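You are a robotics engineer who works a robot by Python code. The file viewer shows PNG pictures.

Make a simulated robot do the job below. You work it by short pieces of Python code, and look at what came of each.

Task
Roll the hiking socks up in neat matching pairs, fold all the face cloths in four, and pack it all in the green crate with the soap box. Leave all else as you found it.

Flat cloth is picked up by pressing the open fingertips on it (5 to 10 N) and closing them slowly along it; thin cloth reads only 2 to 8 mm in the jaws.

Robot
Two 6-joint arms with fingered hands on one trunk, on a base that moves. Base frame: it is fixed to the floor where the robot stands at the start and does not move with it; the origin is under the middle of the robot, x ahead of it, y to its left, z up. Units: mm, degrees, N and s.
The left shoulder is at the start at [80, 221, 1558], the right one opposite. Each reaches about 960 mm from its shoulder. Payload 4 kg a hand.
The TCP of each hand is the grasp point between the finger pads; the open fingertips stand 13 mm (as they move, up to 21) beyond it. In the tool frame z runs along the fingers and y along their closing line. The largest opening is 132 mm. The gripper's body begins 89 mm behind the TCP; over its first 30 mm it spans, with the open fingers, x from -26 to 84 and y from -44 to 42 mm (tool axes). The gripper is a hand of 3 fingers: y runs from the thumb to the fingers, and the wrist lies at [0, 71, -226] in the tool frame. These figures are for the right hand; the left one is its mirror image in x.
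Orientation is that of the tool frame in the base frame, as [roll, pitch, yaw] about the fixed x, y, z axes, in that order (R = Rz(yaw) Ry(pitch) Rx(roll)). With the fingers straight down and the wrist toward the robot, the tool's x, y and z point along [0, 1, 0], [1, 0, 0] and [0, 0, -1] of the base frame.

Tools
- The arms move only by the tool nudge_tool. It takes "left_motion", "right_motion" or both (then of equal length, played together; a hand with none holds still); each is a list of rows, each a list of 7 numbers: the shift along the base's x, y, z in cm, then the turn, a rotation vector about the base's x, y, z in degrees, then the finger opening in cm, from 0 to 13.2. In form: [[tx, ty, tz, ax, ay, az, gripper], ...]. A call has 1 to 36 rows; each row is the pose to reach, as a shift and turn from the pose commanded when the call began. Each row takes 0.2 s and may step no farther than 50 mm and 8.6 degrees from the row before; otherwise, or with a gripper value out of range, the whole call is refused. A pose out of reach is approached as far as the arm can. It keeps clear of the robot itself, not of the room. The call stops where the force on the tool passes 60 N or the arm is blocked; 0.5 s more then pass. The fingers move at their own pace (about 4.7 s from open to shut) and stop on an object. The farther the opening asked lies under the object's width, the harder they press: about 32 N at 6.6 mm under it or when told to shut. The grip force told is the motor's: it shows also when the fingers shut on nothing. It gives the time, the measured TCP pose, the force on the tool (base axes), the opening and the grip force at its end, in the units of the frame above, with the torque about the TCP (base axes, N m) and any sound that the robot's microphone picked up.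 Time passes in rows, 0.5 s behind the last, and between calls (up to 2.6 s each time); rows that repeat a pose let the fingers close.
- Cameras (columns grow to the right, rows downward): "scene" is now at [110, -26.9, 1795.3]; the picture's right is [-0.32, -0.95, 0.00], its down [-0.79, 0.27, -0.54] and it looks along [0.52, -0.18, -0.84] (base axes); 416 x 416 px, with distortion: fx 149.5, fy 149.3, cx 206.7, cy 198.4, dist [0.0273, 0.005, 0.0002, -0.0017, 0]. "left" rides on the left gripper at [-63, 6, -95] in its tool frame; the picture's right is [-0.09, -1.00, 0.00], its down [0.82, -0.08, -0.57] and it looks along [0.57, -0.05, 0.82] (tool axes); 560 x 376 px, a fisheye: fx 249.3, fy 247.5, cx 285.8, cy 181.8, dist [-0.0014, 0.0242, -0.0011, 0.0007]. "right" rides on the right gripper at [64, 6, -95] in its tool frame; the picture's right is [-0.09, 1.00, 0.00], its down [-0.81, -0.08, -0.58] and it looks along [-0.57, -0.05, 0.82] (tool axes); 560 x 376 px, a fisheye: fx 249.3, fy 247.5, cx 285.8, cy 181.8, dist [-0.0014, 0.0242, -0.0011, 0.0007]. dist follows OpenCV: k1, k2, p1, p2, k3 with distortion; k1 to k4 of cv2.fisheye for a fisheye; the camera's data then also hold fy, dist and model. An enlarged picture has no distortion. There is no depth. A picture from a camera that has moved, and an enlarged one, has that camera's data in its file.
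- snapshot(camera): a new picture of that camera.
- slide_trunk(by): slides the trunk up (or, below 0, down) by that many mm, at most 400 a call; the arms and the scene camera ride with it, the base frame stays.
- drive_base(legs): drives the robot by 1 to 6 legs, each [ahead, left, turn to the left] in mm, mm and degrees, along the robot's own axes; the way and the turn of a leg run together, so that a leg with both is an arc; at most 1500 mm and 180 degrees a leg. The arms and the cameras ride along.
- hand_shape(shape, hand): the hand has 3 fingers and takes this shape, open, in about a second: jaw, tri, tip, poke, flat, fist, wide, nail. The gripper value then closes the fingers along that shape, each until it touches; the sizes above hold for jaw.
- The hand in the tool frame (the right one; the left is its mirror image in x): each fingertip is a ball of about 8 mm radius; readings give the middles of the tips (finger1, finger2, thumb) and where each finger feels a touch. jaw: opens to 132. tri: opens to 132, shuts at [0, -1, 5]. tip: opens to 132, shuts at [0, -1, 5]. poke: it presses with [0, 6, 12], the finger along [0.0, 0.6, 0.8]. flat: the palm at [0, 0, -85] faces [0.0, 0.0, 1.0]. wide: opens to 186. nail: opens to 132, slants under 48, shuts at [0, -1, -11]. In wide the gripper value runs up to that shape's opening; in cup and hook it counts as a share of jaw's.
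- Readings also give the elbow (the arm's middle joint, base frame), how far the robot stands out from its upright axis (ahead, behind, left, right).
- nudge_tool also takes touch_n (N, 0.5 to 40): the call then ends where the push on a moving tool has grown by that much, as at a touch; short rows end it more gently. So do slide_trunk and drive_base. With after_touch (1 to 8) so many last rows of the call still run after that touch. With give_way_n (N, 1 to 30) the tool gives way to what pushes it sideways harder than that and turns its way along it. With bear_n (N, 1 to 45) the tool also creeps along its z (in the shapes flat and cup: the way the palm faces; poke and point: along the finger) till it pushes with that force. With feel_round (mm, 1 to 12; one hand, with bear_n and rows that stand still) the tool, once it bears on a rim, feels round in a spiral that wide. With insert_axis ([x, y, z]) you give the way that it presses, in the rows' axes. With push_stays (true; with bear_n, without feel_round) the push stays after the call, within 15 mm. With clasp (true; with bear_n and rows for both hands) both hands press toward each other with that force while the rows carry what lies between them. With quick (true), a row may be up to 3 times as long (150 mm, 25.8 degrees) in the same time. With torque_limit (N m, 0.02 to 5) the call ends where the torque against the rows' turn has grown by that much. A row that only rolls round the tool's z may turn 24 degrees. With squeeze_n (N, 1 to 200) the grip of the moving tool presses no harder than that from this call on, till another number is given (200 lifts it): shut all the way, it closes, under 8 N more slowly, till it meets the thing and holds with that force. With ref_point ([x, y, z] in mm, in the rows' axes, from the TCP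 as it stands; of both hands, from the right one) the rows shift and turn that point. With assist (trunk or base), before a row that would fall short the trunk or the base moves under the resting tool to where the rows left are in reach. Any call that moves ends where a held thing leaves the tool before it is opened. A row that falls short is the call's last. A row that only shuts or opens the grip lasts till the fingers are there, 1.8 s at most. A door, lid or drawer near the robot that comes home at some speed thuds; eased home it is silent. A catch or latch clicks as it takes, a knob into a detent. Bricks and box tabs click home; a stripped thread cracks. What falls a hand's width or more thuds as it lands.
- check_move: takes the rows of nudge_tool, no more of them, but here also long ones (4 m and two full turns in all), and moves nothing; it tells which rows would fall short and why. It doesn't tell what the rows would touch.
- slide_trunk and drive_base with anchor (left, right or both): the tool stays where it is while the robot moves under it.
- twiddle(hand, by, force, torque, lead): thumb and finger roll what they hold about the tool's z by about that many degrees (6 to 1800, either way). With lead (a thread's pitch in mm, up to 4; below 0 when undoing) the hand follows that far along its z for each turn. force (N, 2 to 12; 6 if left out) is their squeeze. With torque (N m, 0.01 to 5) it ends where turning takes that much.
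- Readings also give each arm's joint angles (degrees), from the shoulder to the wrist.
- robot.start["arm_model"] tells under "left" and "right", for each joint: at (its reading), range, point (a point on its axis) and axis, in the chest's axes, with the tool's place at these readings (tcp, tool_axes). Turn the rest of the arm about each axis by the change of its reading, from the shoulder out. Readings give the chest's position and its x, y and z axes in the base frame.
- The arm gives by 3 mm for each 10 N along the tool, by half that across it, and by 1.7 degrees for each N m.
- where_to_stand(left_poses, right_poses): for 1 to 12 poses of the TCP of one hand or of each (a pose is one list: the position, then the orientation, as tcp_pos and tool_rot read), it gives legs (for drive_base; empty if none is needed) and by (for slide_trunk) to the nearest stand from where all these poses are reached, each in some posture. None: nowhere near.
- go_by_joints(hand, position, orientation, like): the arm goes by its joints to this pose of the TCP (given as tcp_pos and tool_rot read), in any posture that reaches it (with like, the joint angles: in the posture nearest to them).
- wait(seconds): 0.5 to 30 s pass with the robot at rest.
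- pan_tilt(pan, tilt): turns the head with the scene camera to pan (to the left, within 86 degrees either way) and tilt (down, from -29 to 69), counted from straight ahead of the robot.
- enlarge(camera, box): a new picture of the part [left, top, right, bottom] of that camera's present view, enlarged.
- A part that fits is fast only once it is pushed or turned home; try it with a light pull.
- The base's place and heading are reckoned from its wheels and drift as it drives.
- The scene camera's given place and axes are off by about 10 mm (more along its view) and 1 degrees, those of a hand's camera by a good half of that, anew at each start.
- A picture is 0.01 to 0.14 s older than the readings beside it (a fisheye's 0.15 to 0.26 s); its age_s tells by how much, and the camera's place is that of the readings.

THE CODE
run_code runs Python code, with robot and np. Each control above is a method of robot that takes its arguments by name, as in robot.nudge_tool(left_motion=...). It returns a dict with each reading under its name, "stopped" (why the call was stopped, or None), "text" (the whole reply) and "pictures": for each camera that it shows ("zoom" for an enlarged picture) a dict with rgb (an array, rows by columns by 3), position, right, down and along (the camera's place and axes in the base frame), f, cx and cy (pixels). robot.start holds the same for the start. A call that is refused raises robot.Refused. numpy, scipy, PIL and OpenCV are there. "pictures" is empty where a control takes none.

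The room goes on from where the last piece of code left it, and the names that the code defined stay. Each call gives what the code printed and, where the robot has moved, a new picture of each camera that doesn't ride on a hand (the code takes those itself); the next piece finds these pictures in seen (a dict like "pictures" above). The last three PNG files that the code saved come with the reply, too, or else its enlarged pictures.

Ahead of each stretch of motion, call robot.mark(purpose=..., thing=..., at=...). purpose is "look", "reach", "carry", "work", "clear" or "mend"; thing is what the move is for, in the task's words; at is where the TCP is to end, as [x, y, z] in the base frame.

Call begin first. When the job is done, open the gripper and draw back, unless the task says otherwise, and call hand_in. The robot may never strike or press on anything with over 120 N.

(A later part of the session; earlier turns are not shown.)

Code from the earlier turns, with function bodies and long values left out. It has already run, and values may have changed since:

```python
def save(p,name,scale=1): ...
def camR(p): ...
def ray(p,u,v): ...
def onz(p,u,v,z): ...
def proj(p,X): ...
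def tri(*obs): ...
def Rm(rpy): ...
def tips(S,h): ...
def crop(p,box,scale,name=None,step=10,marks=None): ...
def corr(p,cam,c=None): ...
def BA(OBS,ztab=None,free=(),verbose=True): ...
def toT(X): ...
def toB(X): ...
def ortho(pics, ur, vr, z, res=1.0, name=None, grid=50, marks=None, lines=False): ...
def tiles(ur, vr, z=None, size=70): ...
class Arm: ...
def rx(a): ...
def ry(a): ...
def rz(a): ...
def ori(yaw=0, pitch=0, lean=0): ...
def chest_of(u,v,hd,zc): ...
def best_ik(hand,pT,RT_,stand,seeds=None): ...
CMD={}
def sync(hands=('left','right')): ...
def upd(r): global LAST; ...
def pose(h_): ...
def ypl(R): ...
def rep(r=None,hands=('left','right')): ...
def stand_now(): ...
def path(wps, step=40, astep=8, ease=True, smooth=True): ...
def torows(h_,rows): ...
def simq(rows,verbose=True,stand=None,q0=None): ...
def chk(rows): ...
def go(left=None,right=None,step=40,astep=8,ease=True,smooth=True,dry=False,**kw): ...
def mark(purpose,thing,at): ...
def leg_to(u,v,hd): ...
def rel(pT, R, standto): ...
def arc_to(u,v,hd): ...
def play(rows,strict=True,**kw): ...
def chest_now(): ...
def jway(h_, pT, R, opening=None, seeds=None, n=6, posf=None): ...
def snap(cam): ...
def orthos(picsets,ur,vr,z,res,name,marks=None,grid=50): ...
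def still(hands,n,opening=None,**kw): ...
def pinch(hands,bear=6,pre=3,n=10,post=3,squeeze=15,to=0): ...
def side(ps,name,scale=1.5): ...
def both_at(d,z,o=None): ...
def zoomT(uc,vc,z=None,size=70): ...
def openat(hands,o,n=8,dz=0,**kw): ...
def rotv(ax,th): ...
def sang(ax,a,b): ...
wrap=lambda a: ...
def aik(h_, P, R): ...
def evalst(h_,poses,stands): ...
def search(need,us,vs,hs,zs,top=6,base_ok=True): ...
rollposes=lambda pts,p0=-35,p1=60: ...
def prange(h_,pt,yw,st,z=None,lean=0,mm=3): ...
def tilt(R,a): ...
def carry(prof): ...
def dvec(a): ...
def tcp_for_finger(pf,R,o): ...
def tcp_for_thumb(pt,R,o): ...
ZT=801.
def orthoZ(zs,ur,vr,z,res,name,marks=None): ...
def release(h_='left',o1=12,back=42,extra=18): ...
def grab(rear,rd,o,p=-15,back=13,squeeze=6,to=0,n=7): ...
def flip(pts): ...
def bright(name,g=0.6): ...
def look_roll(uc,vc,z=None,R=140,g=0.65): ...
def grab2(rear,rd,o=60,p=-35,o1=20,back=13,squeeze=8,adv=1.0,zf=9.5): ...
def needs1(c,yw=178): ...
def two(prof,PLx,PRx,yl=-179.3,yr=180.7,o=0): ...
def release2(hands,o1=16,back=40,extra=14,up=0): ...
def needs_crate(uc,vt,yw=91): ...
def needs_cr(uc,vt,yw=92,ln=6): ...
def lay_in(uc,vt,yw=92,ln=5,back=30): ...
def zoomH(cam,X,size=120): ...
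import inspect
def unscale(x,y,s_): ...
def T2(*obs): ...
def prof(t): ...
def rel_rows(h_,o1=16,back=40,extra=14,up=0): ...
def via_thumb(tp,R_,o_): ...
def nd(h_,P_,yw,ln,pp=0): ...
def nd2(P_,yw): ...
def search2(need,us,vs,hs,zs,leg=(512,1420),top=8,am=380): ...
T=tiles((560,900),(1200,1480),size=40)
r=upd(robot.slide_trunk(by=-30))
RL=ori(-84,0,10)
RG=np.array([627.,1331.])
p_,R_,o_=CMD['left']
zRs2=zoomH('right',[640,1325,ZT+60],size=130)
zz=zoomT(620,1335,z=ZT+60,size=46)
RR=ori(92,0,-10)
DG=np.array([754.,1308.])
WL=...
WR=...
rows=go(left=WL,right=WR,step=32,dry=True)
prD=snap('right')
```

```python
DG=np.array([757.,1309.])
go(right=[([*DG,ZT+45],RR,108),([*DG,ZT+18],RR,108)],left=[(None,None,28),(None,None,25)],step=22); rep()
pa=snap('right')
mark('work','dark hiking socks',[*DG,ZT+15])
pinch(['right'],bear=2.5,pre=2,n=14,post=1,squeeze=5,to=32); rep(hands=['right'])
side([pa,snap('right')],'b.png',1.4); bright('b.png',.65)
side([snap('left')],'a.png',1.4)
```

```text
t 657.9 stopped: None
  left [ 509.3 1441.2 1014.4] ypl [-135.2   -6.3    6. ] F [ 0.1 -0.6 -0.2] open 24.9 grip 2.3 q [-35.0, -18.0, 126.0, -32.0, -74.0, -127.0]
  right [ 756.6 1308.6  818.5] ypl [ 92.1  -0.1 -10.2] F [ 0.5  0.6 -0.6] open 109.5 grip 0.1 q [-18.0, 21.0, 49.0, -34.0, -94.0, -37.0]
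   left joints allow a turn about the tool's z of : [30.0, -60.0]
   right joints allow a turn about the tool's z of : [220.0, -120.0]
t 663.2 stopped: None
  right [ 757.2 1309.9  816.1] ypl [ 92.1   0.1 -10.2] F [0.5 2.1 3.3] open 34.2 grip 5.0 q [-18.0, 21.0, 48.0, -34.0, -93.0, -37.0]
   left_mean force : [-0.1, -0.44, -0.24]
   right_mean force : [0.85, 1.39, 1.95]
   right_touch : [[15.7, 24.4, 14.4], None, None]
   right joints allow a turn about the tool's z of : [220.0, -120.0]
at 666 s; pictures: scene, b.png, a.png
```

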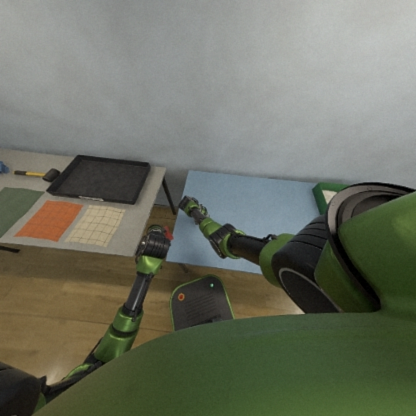

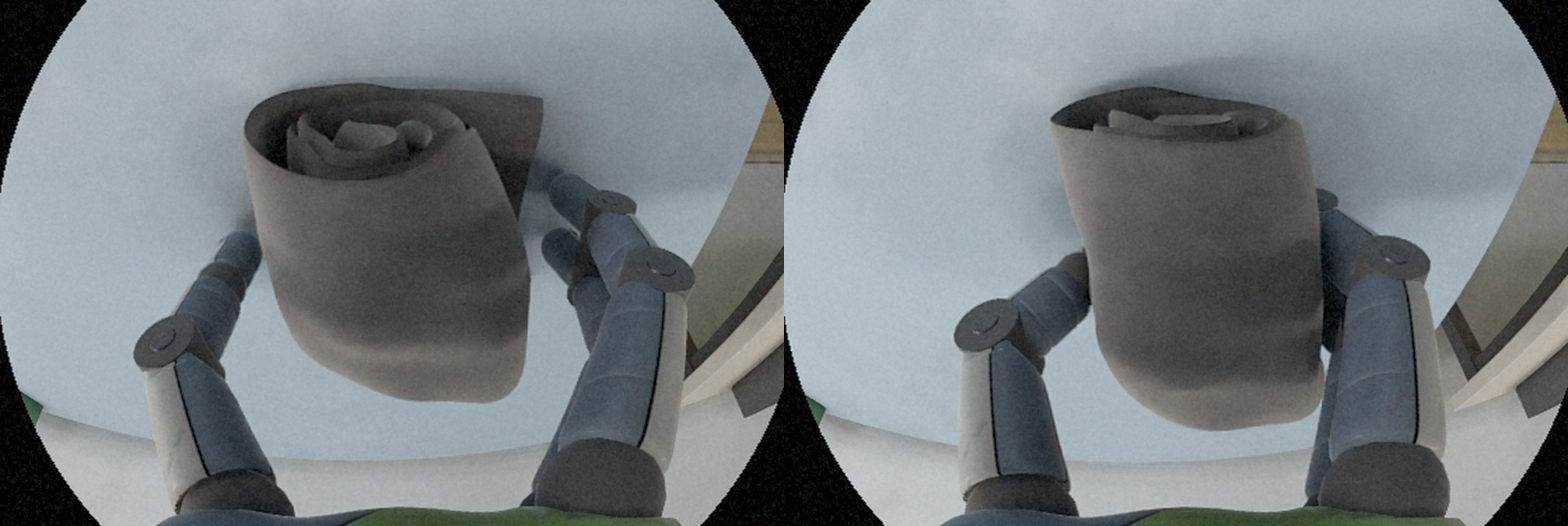

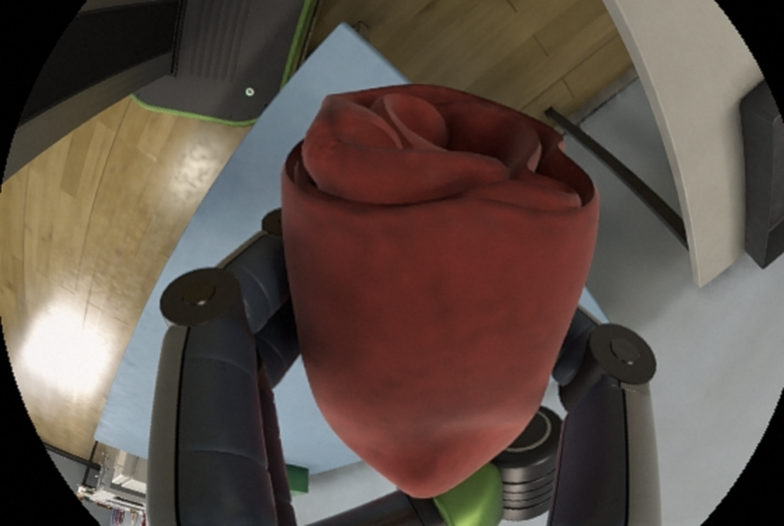

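```python
mark('carry','dark hiking socks',[*DG,ZT+70])
go(right=[([*DG,ZT+70],RR,24)],step=14); rep(hands=['right'])
side([snap('right')],'b.png',1.8); bright('b.png',.65)
zz=zoomT(760,1310,z=ZT+60,size=46); save(zz,'a.png',1.6)
```

```text
t 668.1 stopped: None
  right [ 756.7 1307.9  870.1] ypl [ 92.1  -0.  -10.1] F [ 0.7  0.4 -1. ] open 20.7 grip 1.5 q [-17.0, 17.0, 64.0, -35.0, -103.0, -44.0]
   right joints allow a turn about the tool's z of : [220.0, -120.0]
at 671 s; pictures: scene, b.png, a.png
```

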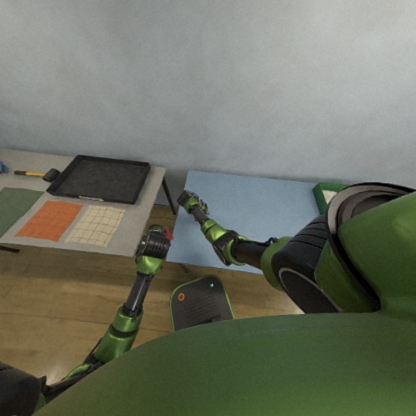

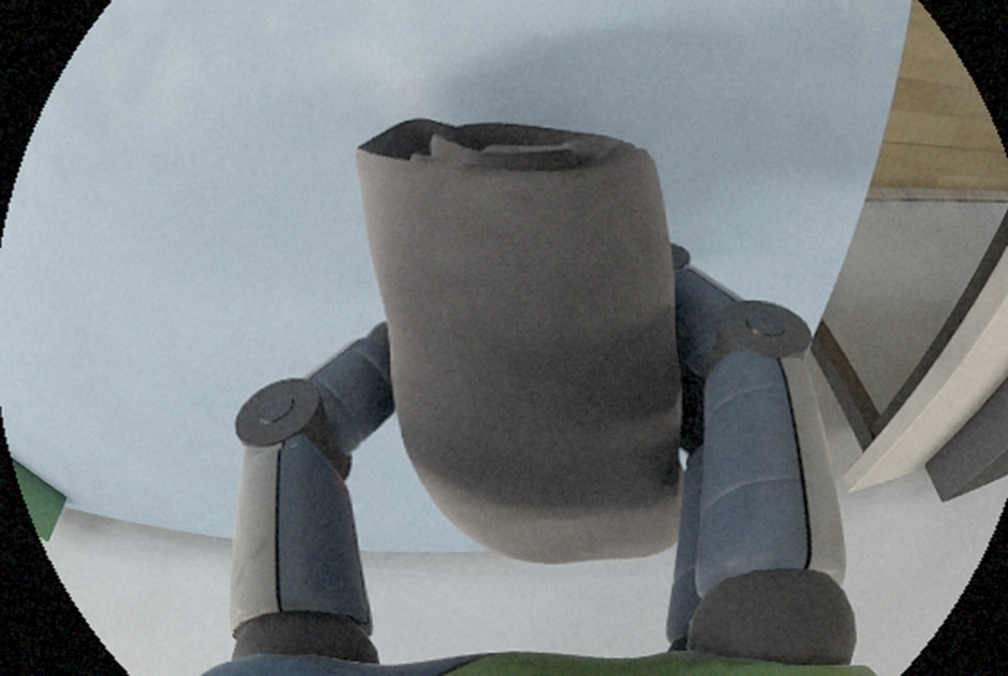

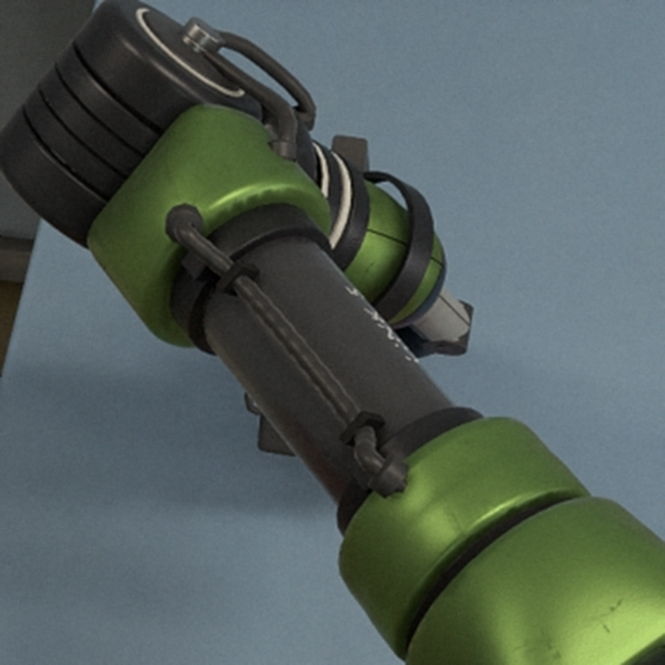

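```python
s5=snap('scene'); q=corr(s5,'scene'); legp=toT(onz(q,187.5,271.5,0))[:2]; print('leg',legp)
st=stand_now()
def arcpts(s0,s1,n=40):
    th=np.radians(s1[2]-s0[2]); d=np.array(s1[:2])-np.array(s0[:2]); out=[]
    for t in np.linspace(0,1,n):
        if abs(th)<1e-3: p=d*t
        else:
            z=complex(*d)*(np.exp(1j*th*t)-1)/(np.exp(1j*th)-1); p=np.array([z.real,z.imag])
        out.append((s0[0]+p[0],s0[1]+p[1],s0[2]+np.degrees(th)*t))
    return out
def clr(ps,lg_):
    ds=[]
    for u_,v_,h2 in ps:
        d=np.array(lg_)-[u_,v_]; c_,s_=np.cos(np.radians(h2)),np.sin(np.radians(h2)); a_=abs(d[0]*c_+d[1]*s_); l_=abs(-d[0]*s_+d[1]*c_)
        ds.append(np.hypot(max(a_-210,0),max(l_-165,0))-80-18)
    return round(min(ds))
for tgt in ((465,215,-7),(465,225,-10),(460,200,0)):
    ps=arcpts(st,tgt); print(tgt,clr(ps,legp),clr(ps,(560,-100)),round(max(p[0] for p in ps)))
mid=np.array([1038,38,ZT+20.]); fr=np.array([928,42,ZT+20.])
need={'left':[(mid,ori(-177,0,10)),(mid+[0,0,60],ori(-177,0,10)),(mid+[-50,0,140],ori(-177,0,10))],'right':[(fr,ori(93,0,-10)),(fr+[0,0,60],ori(93,3,-10)),(fr+[0,0,130],ori(93,15,-10))]}
for s_ in ((465,215,-7,1530),(465,225,-10,1530),(480,225,-10,1530),(450,225,-10,1530)):
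    print(s_,[np.round(evalst(h_,ps,[s_])[1].ravel()) for h_,ps in need.items()])
def relT(a_,l_,z_,s_=None):
    s_=stand_now() if s_ is None else s_; c_,n_=np.cos(np.radians(s_[2])),np.sin(np.radians(s_[2]))
    return np.array([s_[0]+a_*c_-l_*n_,s_[1]+a_*n_+l_*c_,z_])
WR=[([752,1275,ZT+125],ori(102,8,-10),24),(relT(465,-255,ZT+165),ori(st[2]+103,18,-12),24)]
rows=go(right=WR,step=30,dry=True)
```

```text
leg [ 489.2 1399.7]
(465, 215, -7) 30 38 467
(465, 225, -10) 26 41 469
(460, 200, 0) 38 37 460
(465, 215, -7, 1530) [array([-6., 24., 49.]), array([32., 26., 20.])]
(465, 225, -10, 1530) [array([ 0., 26., 50.]), array([34., 27., 20.])]
(480, 225, -10, 1530) [array([ 8., 30., 49.]), array([33., 26., 20.])]
(450, 225, -10, 1530) [array([-17.,  22.,  49.]), array([35., 27., 21.])]
right 8 margins [11, 11, 13, 16, 19, 23, 27, 28] end q [   7.   -6.  109.  -17.  -87. -106.] max dq 10
every row is in reach
right fingertips at the last pose, as now bent (base frame): [[1030.0, 938.0, 964.0], [1052.0, 946.0, 968.0], [1055.0, 911.0, 956.0]]
at 674 s; pictures: scene
```

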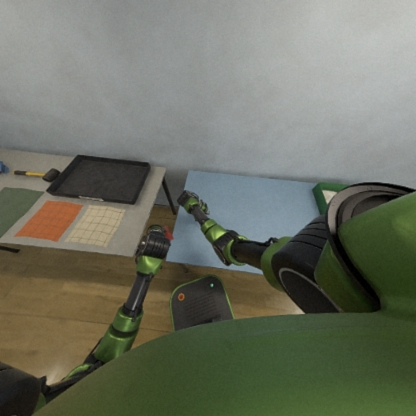

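```python
for s_ in ((470,225,-8,1500),(470,225,-8,1480),(470,215,-5,1490),(455,225,-8,1480)):
    print(s_,[np.round(evalst(h_,ps,[s_])[1].ravel()) for h_,ps in need.items()])
for via in ((225,960,22),(240,900,18)):
    p1=arcpts(st,via); p2=arcpts(via,(470,222,-7)); print(via,clr(p1,legp),clr(p2,legp),clr(p2,(571,-97)),round(max(p[0] for p in p2)))
print(clr([st],legp))
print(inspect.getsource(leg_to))
```

```text
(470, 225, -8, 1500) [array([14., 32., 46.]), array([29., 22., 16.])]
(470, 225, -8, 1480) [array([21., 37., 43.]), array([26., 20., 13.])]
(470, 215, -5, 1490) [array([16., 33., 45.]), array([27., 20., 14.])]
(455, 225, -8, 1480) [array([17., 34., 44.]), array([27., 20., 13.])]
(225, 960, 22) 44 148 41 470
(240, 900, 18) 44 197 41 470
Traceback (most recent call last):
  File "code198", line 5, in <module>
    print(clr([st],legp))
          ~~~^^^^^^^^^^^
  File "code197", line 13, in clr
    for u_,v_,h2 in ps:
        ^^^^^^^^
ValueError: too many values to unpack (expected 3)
at 674 s; pictures: none, as the robot has not moved
```

```python
def arc_between(s0,s1):
    th=np.radians(s1[2]-s0[2]); z=complex(s1[0]-s0[0],s1[1]-s0[1])*np.exp(-1j*np.radians(s0[2]))
    if abs(th)>1e-4: z=z*1j*th/(np.exp(1j*th)-1)
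    return [float(z.real),float(z.imag),float(np.degrees(th))]
print(arc_between(st[:3],(235,930,20)),arc_to(235,930,20))
mark('carry','hiking socks',[880,-100,ZT+165])
go(right=WR,step=30); rep()
legs=[arc_between(st[:3],(235,930,20)),arc_between((235,930,20),(468,212,-6))]; print(legs)
r=upd(robot.drive_base(legs=legs)); sync(); CMD['left'][2]=25; CMD['right'][2]=24; print(r['stopped'],stand_now()); rep()
T=tiles((820,1230),(-100,520),size=70)
ortho(T,(820,1230),(-100,520),ZT+4,res=.6,name='a.png',grid=50)
side([snap('left'),snap('right')],'b.png',1.4); bright('b.png',.75)
```

```text
[-78.54120764689162, -248.62423486018196, -8.872717489674429] [-78.54120764689162, -248.62423486018193, -8.872717489674429]
t 676.4 stopped: None
  left [ 509.7 1441.  1014.8] ypl [-135.2   -6.3    6. ] F [ 0.8 -0.2 -0.4] open 23.1 grip 0.5 q [-35.0, -18.0, 126.0, -32.0, -74.0, -127.0]
  right [ 733.9 1188.6  965.1] ypl [131.9  17.8 -12.1] F [ 0.2  0.2 -1.3] open 19.5 grip 0.6 q [7.0, -6.0, 110.0, -18.0, -86.0, -106.0]
   right joints allow a turn about the tool's z of : [40.0, -50.0]
[[-78.54120764689162, -248.62423486018196, -8.872717489674429], [145.00199169060198, -747.4402872421517, -26.0]]
Traceback (most recent call last):
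  File "code199", line 9, in <module>
    r=upd(robot.drive_base(legs=legs)); sync(); CMD['left'][2]=25; CMD['right'][2]=24; print(r['stopped'],stand_now()); rep()
          ~~~~~~~~~~~~~~~~^^^^^^^^^^^
Refused: the controller broke the call off; the robot may have moved
at 704 s; pictures: scene
```

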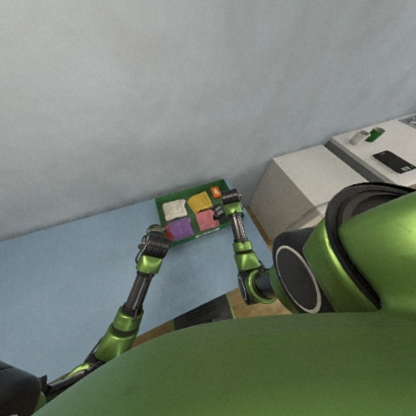

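```python
r=robot.wait(seconds=0.5); print(r['text']); upd(r); sync(); CMD['left'][2]=25; CMD['right'][2]=24; print(stand_now()); rep()
T=tiles((820,1230),(-100,520),size=70)
ortho(T,(820,1230),(-100,520),ZT+4,res=.6,name='a.png',grid=50)
side([snap('left'),snap('right')],'b.png',1.4); bright('b.png',.75)
save(snap('scene'),'c.png',2.2)
```

```text
time: 705.6
left_tcp_pos: [934.2, 197.1, 1014.9]
left_tool_rot: [-173.7, -6.0, -90.5]
left_ft_force: [0.4, -0.4, -0.2]
left_mean force: [0.38, -0.33, -0.28]
left_wrist_torque: [0.04, 0.05, -0.01]
left_opening: 23.1
left_grasp_force: 1.0
left_shape: jaw
left_fingertips: [[-12.2, 20.0, 5.4], [11.3, 19.3, 5.1], [-0.1, -19.7, 3.9]]
left_joint angles: [-35.3, -18.3, 0.0, 126.0, -32.5, -73.7, -127.1]
left_elbow: [626.0, 484.0, 1163.0]
right_tcp_pos: [916.7, -140.2, 965.2]
right_tool_rot: [161.9, 11.5, 173.6]
right_ft_force: [0.5, -0.3, -1.2]
right_mean force: [0.34, -0.34, -1.13]
right_wrist_torque: [0.04, 0.01, 0.0]
right_opening: 19.5
right_grasp_force: 0.6
right_shape: jaw
right_fingertips: [[12.2, 18.4, 5.1], [-11.7, 18.4, 4.8], [0.3, -17.8, 3.6]]
right_joint angles: [7.2, -6.2, 0.0, 109.9, -17.8, -86.4, -105.9]
right_elbow: [554.0, -4.0, 1154.0]
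trunk travel left (down, up): [-783.0, 57.0]
robot x, y, heading: [542.1, 229.2, -16.0]
stands out: [480.0, 290.0, 340.0, 340.0]
chest position: [542.0, 228.6, 1530.5]
chest axes: [[0.9619, -0.2732, -0.0013], [0.2732, 0.9619, 0.0003], [0.0012, -0.0006, 1.0]]
head pan, tilt: [-18.8, 56.8]
(np.float64(452.2391140963605), np.float64(376.67603279388373), np.float64(0.8727174896744287), 1530.5)
t 705.6 stopped: None
  left [ 836.8  459.8 1014.9] ypl [-163.    -6.3    6. ] F [ 0.5 -0.3 -0.2] open 23.1 grip 1.0 q [-35.0, -18.0, 126.0, -32.0, -74.0, -127.0]
  right [917.9 131.9 965.2] ypl [104.2  17.7 -12.1] F [ 0.6 -0.1 -1.2] open 19.5 grip 0.6 q [7.0, -6.0, 110.0, -18.0, -86.0, -106.0]
   left_mean force : [0.38, -0.33, -0.28]
   right_mean force : [0.34, -0.34, -1.13]
at 712 s; pictures: scene, a.png, b.png, c.png
```

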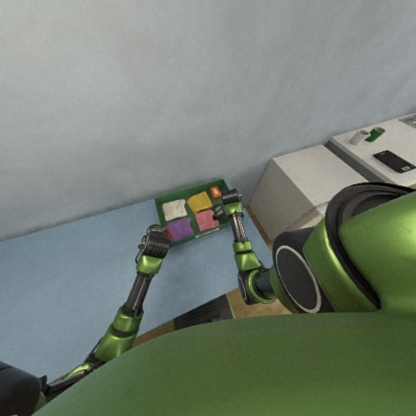

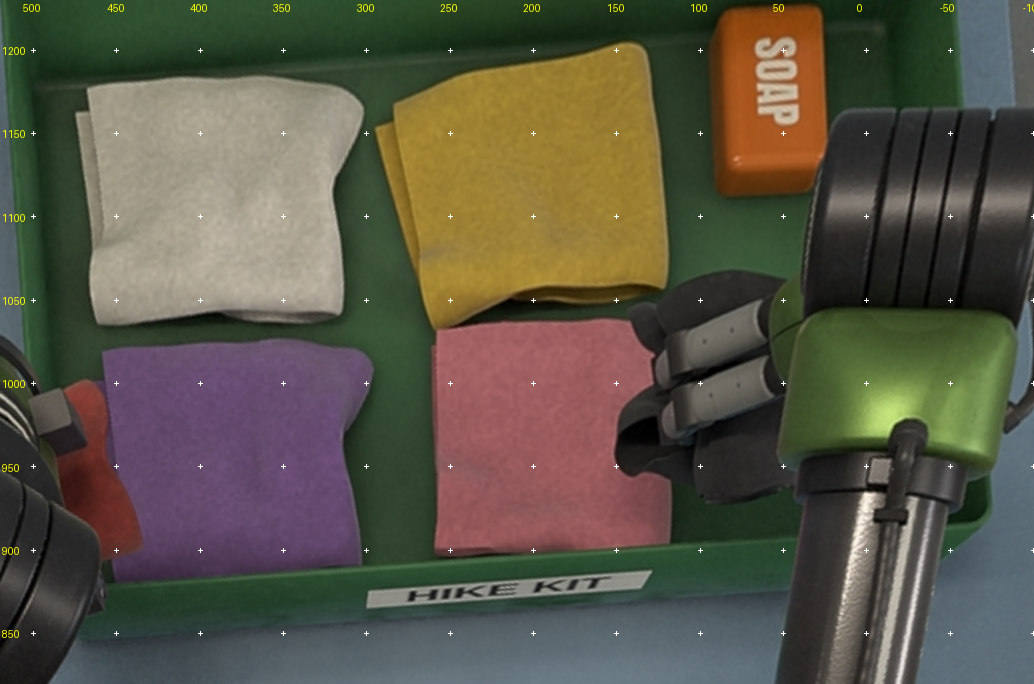

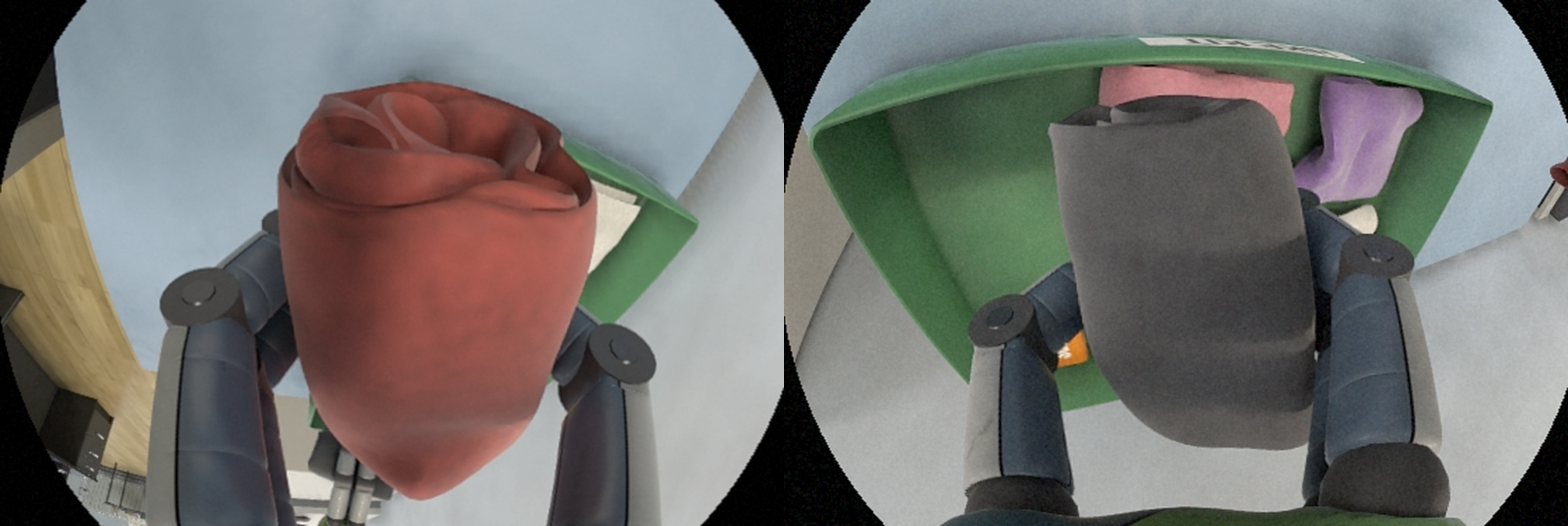

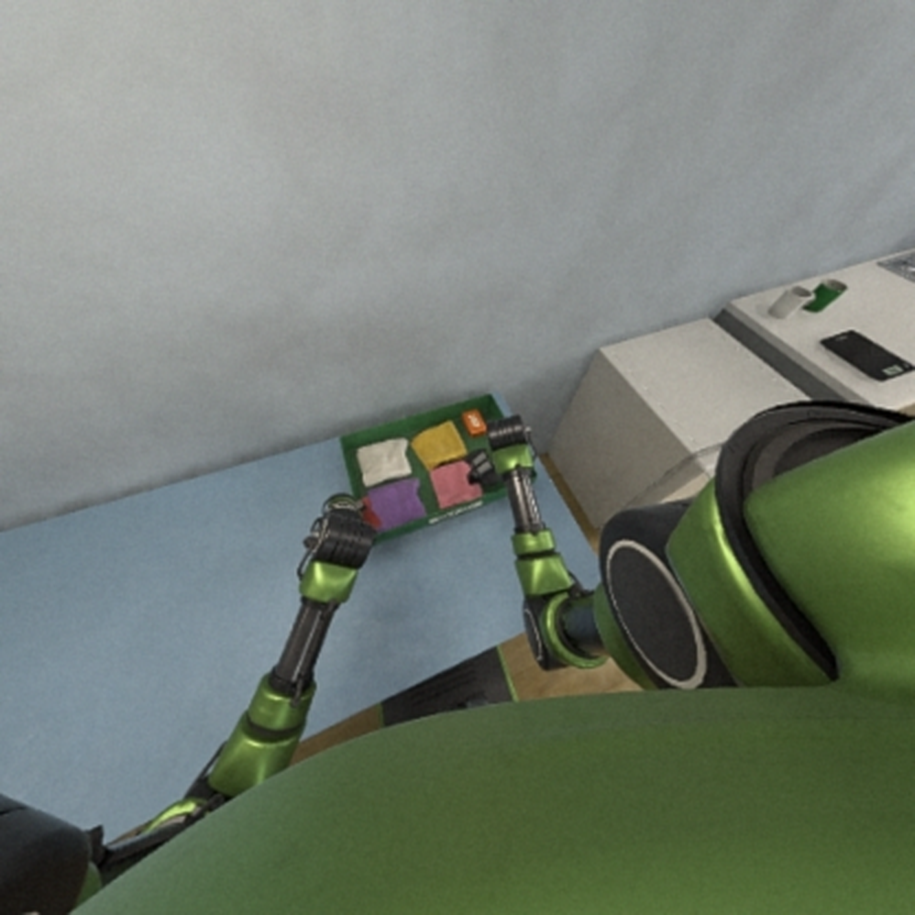

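```python
mark('carry','red hiking socks',[1040,45,ZT+20])
lg=arc_to(462,208,-5); print(lg)
r=robot.drive_base(legs=[lg]); upd(r); sync(); print(r['stopped'],stand_now(),r['time'])
r=upd(robot.slide_trunk(by=-42)); sync(); CMD['left'][2]=25; CMD['right'][2]=24; print(r['stopped'],stand_now()); rep()
T=tiles((820,1230),(-100,300),size=60)
ortho(T,(820,1230),(-100,300),ZT+4,res=.5,name='a.png',grid=50)
side([snap('left'),snap('right')],'b.png',1.4); bright('b.png',.75)
```

```text
[15.83543407848728, -168.2888101776845, -5.872717489674429]
None (np.float64(460.66486982948004), np.float64(210.0485841537338), np.float64(-4.427282510325572), 1530.5) 716.7
None (np.float64(460.69389448498856), np.float64(209.95288896382016), np.float64(-4.427282510325572), 1488.5)
t 718.2 stopped: None
  left [853.4 255.2 973.3] ypl [-168.6   -6.3    6. ] F [-0.4 -0.8 -0.1] open 23.1 grip 0.3 q [-35.0, -18.0, 126.0, -32.0, -74.0, -127.0]
  right [901.7 -79.  923.7] ypl [ 98.5  17.7 -12.1] F [ 0.2 -0.2 -0.8] open 19.5 grip 0.1 q [7.0, -6.0, 110.0, -18.0, -86.0, -106.0]
at 723 s; pictures: scene, a.png, b.png
```

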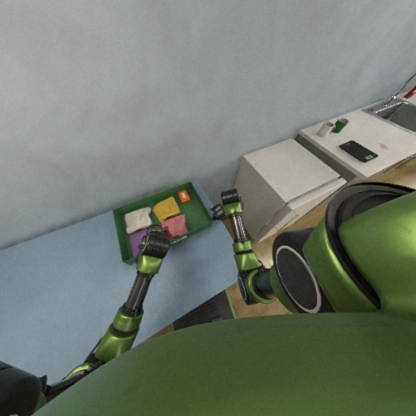

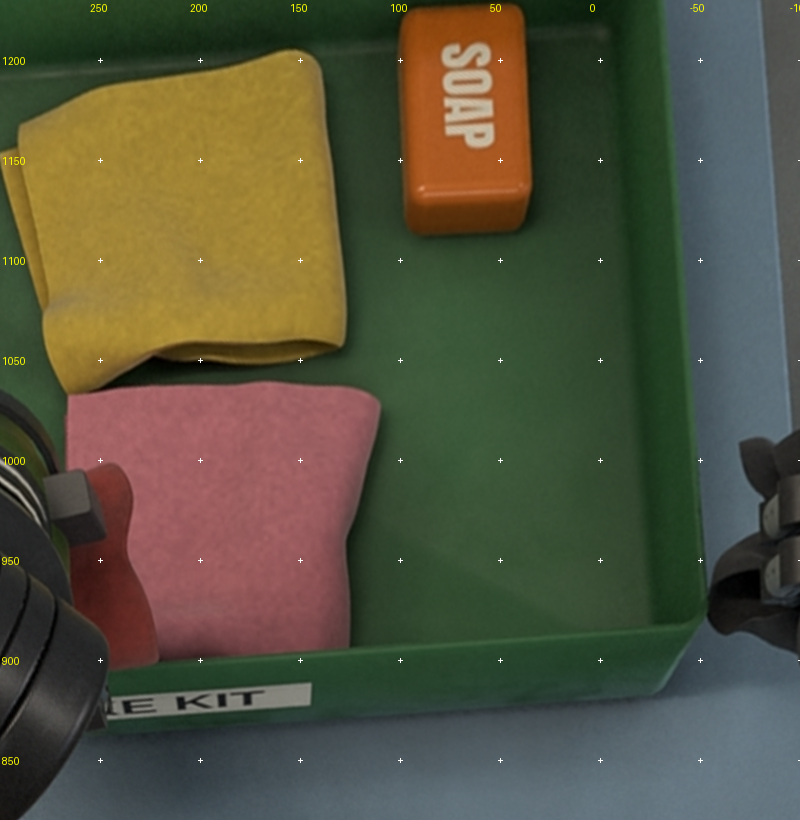

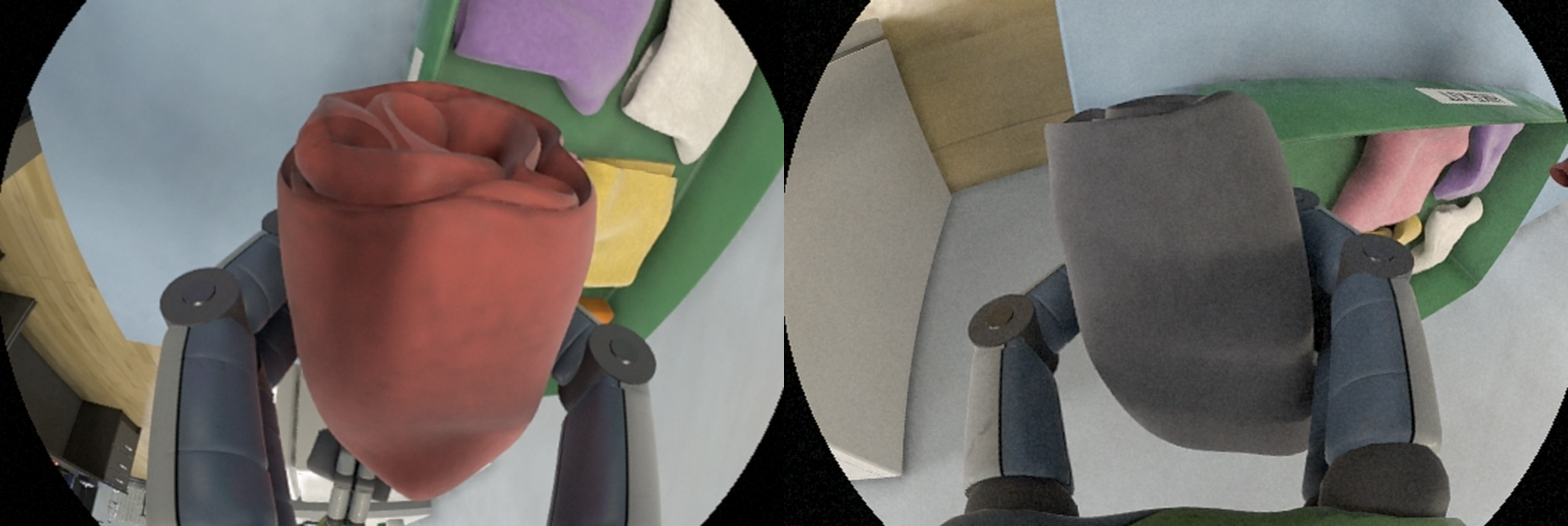

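```python
RP=np.array([1045.,46.]); RLp=ori(-176.5,0,10)
WL=[([960,120,ZT+140],ori(-173,-3,9),22),([1035,52,ZT+95],RLp,22),([*RP,ZT+62],RLp,22)]
WR=[(None,None,13)]*3
rows=go(left=WL,right=WR,step=30,dry=True)
print([round(np.linalg.norm(a[0]+a[1]@[0,71,-226]-b[0]-b[1]@[0,71,-226])) for a,b in zip(rows['left'],rows['right'])])
print([round(np.linalg.norm(a[0]+a[1]@[0,0,-110]-b[0]-b[1]@[0,20,-60])) for a,b in zip(rows['left'],rows['right'])])
print(np.round(rows['left'][-1][0]+RLp@[0,71,-226]),np.round(CMD['right'][0]+CMD['right'][1]@[0,71,-226]))
```

```text
left 12 margins [23, 27, 32, 37, 42, 45, 46, 46, 46, 47, 49, 51] end q [ -35.   28.   53.  -27.  -48. -121.] max dq 10
right 12 margins [29, 29, 29, 29, 29, 29, 29, 29, 29, 29, 29, 29] end q [   7.   -6.  109.  -18.  -86. -106.] max dq 1
every row is in reach
left fingertips at the last pose, as now bent (base frame): [[996.0, -243.0, 856.0], [991.0, -266.0, 860.0], [1032.0, -264.0, 859.0]]
right fingertips at the last pose, as now bent (base frame): [[832.0, -316.0, 922.0], [855.0, -321.0, 927.0], [838.0, -353.0, 914.0]]
[348, 324, 300, 278, 257, 239, 224, 211, 204, 204, 210, 215]
[348, 324, 301, 279, 259, 241, 227, 216, 210, 209, 211, 212]
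[ 972.   81. 1086.] [ 855.  -86. 1156.]
at 724 s; pictures: scene
```

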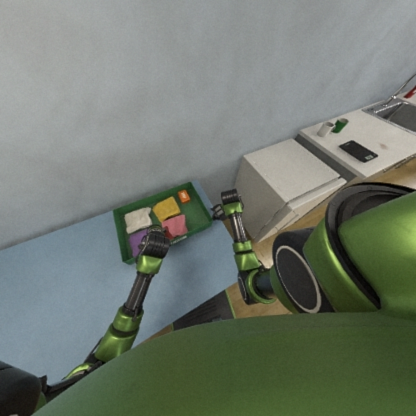

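```python
mark('carry','red hiking socks',[*RP,ZT+20])
go(left=WL,right=WR,step=30); rep()
side([snap('left'),snap('right')],'b.png',1.4); bright('b.png',.75)
zz=zoomT(1040,50,z=ZT+40,size=52); save(zz,'a.png',1.8)
zr=zoomH('right',[1045,46,ZT+70],size=130); save(zr,'c.png',1.4); bright('c.png',.8)
```

```text
t 728.0 stopped: None
  left [1044.    46.4  862.5] ypl [-176.4   -0.1    9.9] F [ 0.3 -0.  -0.3] open 20.7 grip 0.1 q [-35.0, 26.0, 56.0, -27.0, -49.0, -121.0]
  right [901.9 -78.8 923.1] ypl [ 98.5  17.8 -12.1] F [-0.2 -0.2 -1. ] open 16.2 grip 2.7 q [7.0, -6.0, 110.0, -18.0, -86.0, -106.0]
   left joints allow a turn about the tool's z of : [30.0, -60.0]
   right joints allow a turn about the tool's z of : [40.0, -50.0]
at 728 s; pictures: scene, b.png, a.png, c.png
```

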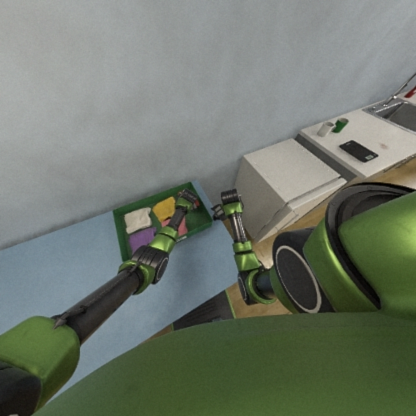

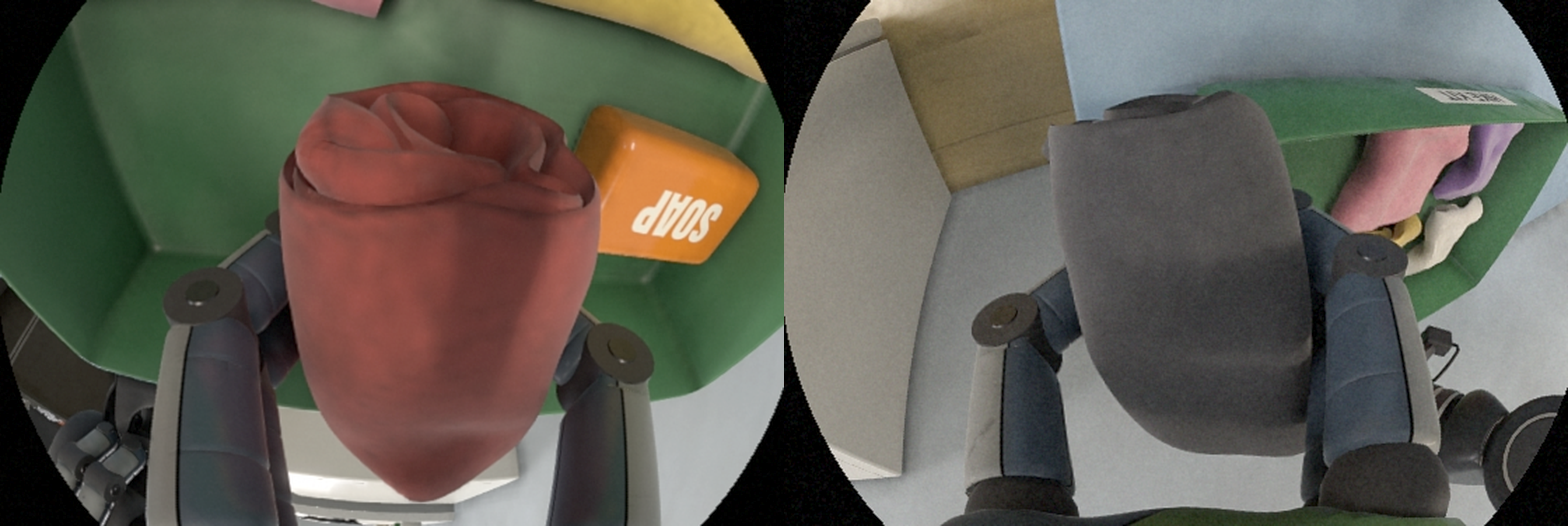

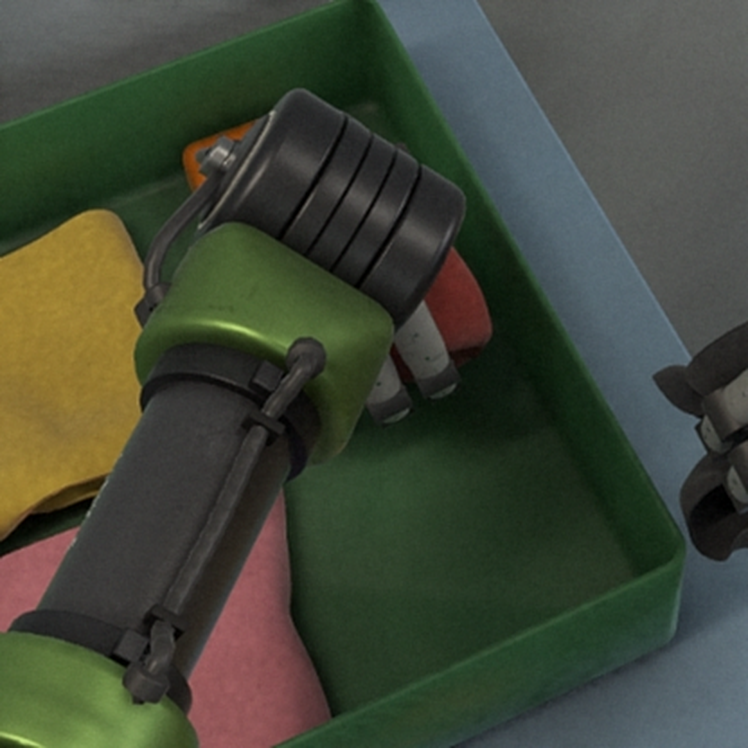

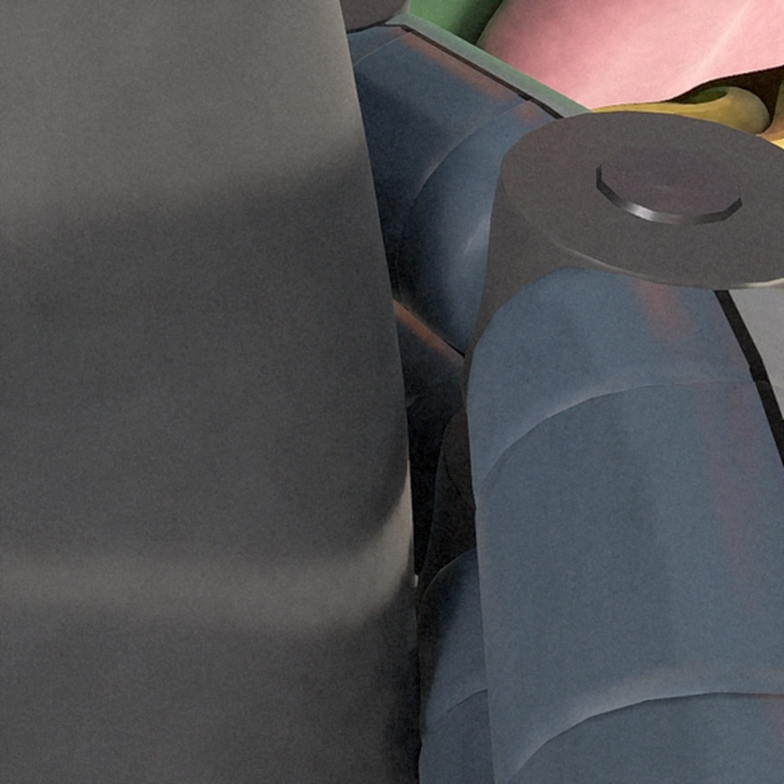

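```python
RP=np.array([1046.,44.])
go(left=[([*RP,ZT+21],RLp,22)],step=13); rep(hands=['left'])
la=snap('left')
mark('clear','red hiking socks',[1040,44,ZT+22])
os_=np.linspace(22,96,12)[1:]
play({'left':[(np.array([1046-6*(o-22)/74,44,ZT+21.5]),RLp,float(o)) for o in list(os_)+[96]]},strict=False); rep(hands=['left'])
side([la,snap('left')],'b.png',1.4); bright('b.png',.75)
zz=zoomT(1040,50,z=ZT+40,size=52); save(zz,'a.png',1.6)
```

```text
t 730.1 stopped: None
  left [1045.    44.1  821.9] ypl [-176.4   -0.1    9.9] F [ 0.6 -0.7  1. ] open 24.0 grip 0.1 q [-35.0, 30.0, 42.0, -32.0, -41.0, -114.0]
   left joints allow a turn about the tool's z of : [30.0, -30.0]
t 735.3 stopped: None
  left [1039.6   44.2  822.4] ypl [-176.4   -0.1    9.9] F [ 0.1 -0.5  0.4] open 96.9 grip 0.1 q [-36.0, 29.0, 44.0, -32.0, -42.0, -114.0]
   left joints allow a turn about the tool's z of : [30.0, -40.0]
at 736 s; pictures: scene, b.png, a.png
```

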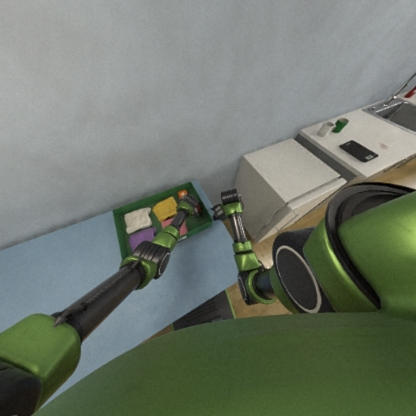

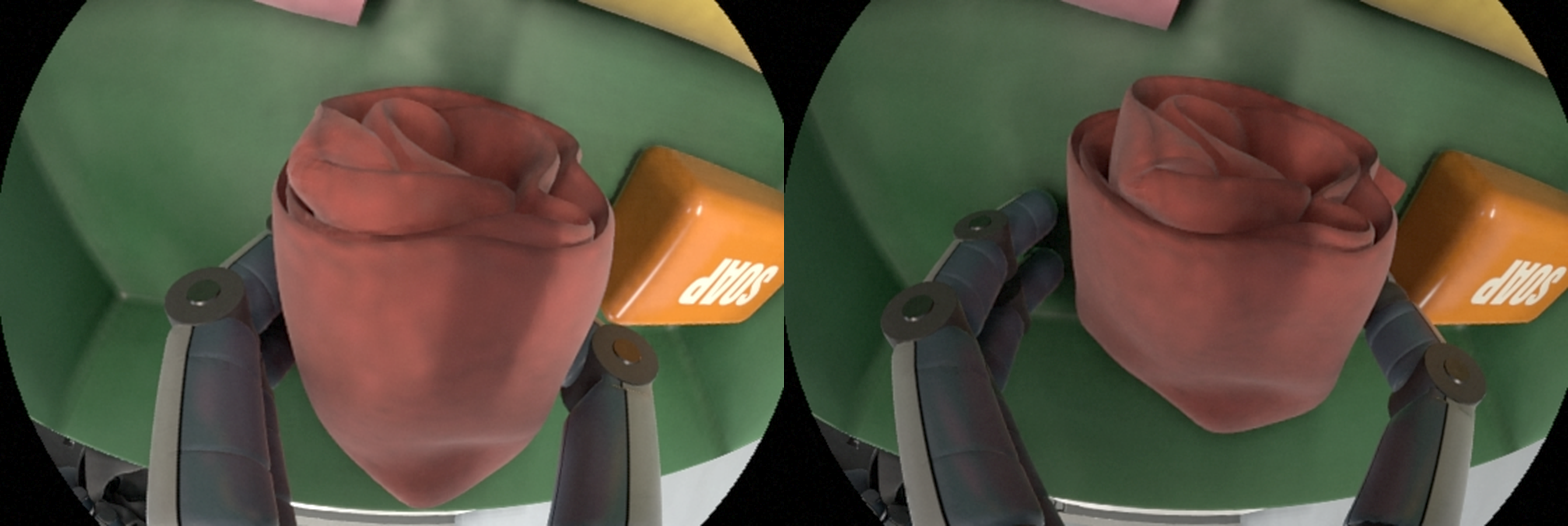

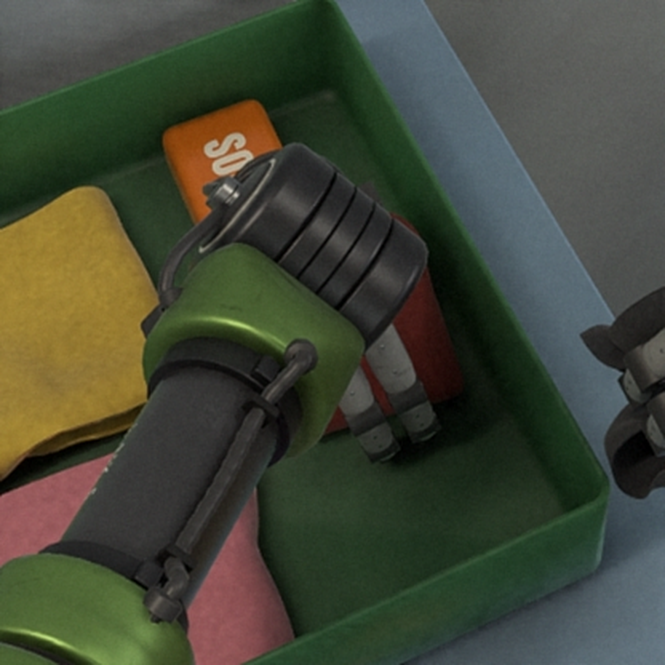

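```python
mark('clear','red hiking socks',[1046,46,ZT+90])
rr=[(np.array([u_,44,ZT+z_]),RLp,o_) for u_,z_,o_ in ((1043,24,99),(1044,30,102),(1046,38,106),(1047,47,110),(1048,58,112),(1048,72,112),(1047,86,112))]
play({'left':rr}); rep(hands=['left'])
side([snap('left')],'b.png',1.8); bright('b.png',.75)
zz=zoomT(1040,50,z=ZT+40,size=52); save(zz,'a.png',1.6)
```

```text
t 737.4 stopped: None
  left [1046.1   44.4  886.8] ypl [-176.4   -0.1   10. ] F [-0.3 -0.5 -0.5] open 113.1 grip 0.0 q [-35.0, 26.0, 61.0, -26.0, -53.0, -124.0]
   left joints allow a turn about the tool's z of : [30.0, -70.0]
at 737 s; pictures: scene, b.png, a.png
```

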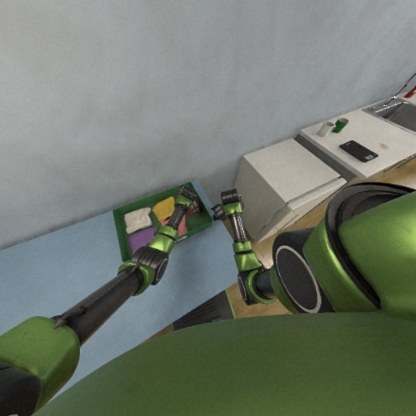

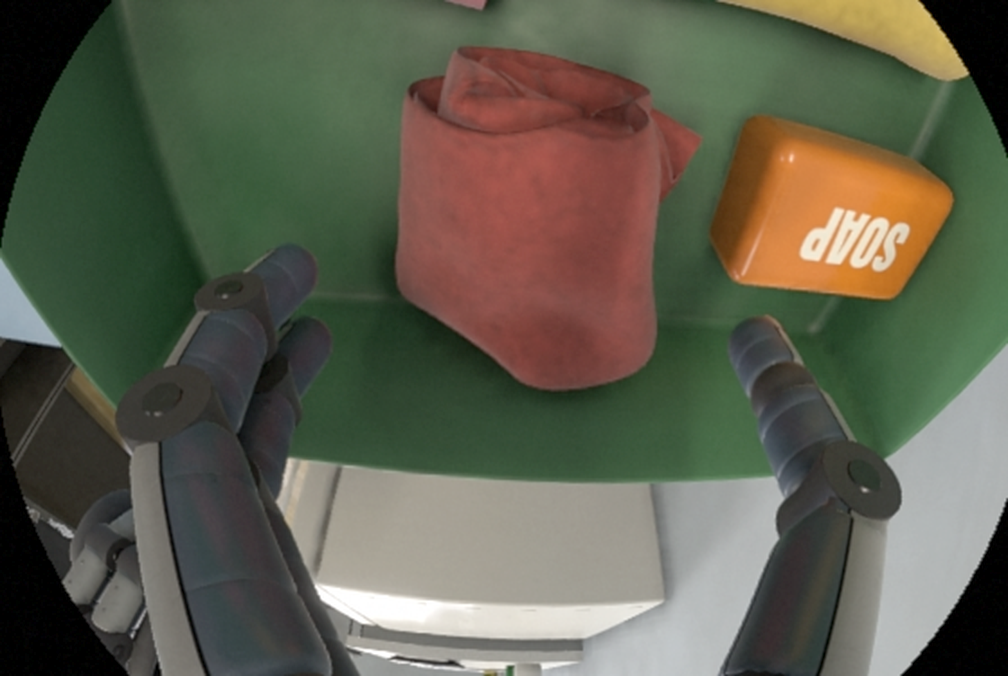

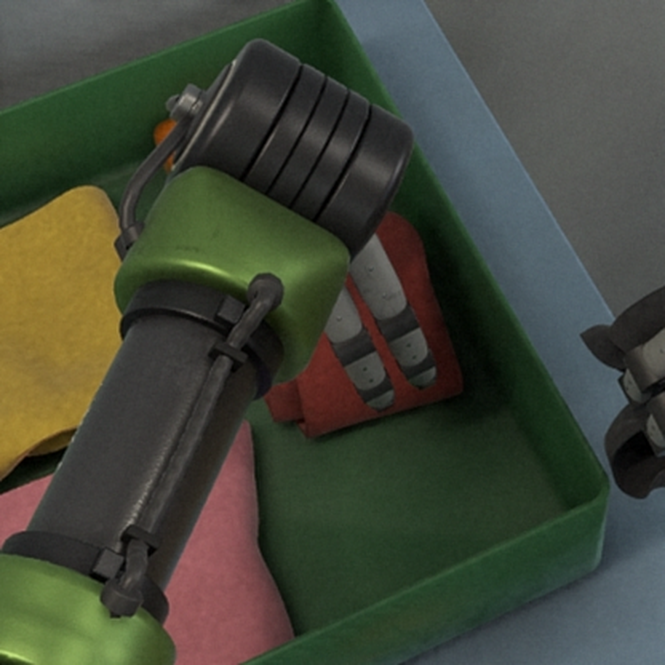

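```python
DP=np.array([943.,56.]); RRp=ori(93.5,0,-3)
WL=[([1025,80,ZT+140],ori(-174,-2,9),90),([940,240,ZT+185],ori(-162,-5,5),70),([860,370,ZT+200],ori(-150,-8,0),60),([850,390,ZT+200],ori(-148,-8,0),60)]
WR=[([902,-78,ZT+135],ori(98,17,-12),13),([918,-30,ZT+142],ori(97,14,-10),13),([940,45,ZT+115],ori(94,5,-5),13),([*DP,ZT+66],RRp,13)]
rows=go(left=WL,right=WR,step=32,dry=True)
print([round(np.linalg.norm(a[0]+a[1]@[0,71,-226]-b[0]-b[1]@[0,71,-226])) for a,b in zip(rows['left'],rows['right'])])
print([np.round(b[0]-[0,0,ZT]).tolist() for b in rows['right']])
mark('carry','dark hiking socks',[*DP,ZT+21])
go(left=WL,right=WR,step=32); rep()
side([snap('left'),snap('right')],'b.png',1.4); bright('b.png',.7)
zz=zoomT(980,50,z=ZT+40,size=56); save(zz,'a.png',1.6)
zl=zoomH('left',[950,56,ZT+70],size=110); save(zl,'c.png',1.4); bright('c.png',.75)
```

```text
left 16 margins [47, 46, 44, 44, 43, 40, 39, 36, 32, 28, 24, 21, 17, 15, 14, 14] end q [ -18.  -22.  133.  -38.  -81. -129.] max dq 9
right 16 margins [28, 27, 26, 25, 24, 23, 22, 21, 20, 19, 17, 15, 14, 13, 15, 16] end q [-24.   8.  84. -40. -99. -77.] max dq 8
every row is in reach
left fingertips at the last pose, as now bent (base frame): [[862.0, 123.0, 987.0], [869.0, 99.0, 986.0], [989.0, 144.0, 1005.0]]
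right fingertips at the last pose, as now bent (base frame): [[911.0, -202.0, 861.0], [934.0, -208.0, 862.0], [915.0, -234.0, 864.0]]
[206, 205, 209, 214, 220, 228, 236, 245, 254, 257, 261, 266, 271, 277, 287, 293]
[[902.0, -79.0, 126.0], [902.0, -79.0, 132.0], [902.0, -78.0, 136.0], [903.0, -74.0, 138.0], [906.0, -67.0, 139.0], [909.0, -58.0, 140.0], [912.0, -49.0, 141.0], [915.0, -39.0, 142.0], [918.0, -28.0, 142.0], [922.0, -16.0, 141.0], [927.0, -1.0, 138.0], [931.0, 15.0, 133.0], [936.0, 31.0, 126.0], [941.0, 47.0, 111.0], [942.0, 54.0, 81.0], [943.0, 56.0, 66.0]]
t 741.9 stopped: None
  left [ 849.4  390.2 1000.8] ypl [-147.9   -7.9    0. ] F [ 0.9 -0.2  0.7] open 60.0 grip 0.1 q [-18.0, -23.0, 134.0, -38.0, -81.0, -129.0]
  right [943.   57.3 866.6] ypl [93.6  0.1 -2.9] F [ 1.1 -0.2 -0.8] open 16.2 grip 3.1 q [-24.0, 7.0, 84.0, -40.0, -99.0, -77.0]
   left joints allow a turn about the tool's z of : [30.0, -50.0]
   right joints allow a turn about the tool's z of : [30.0, -90.0]
at 742 s; pictures: scene, b.png, a.png, c.png
```

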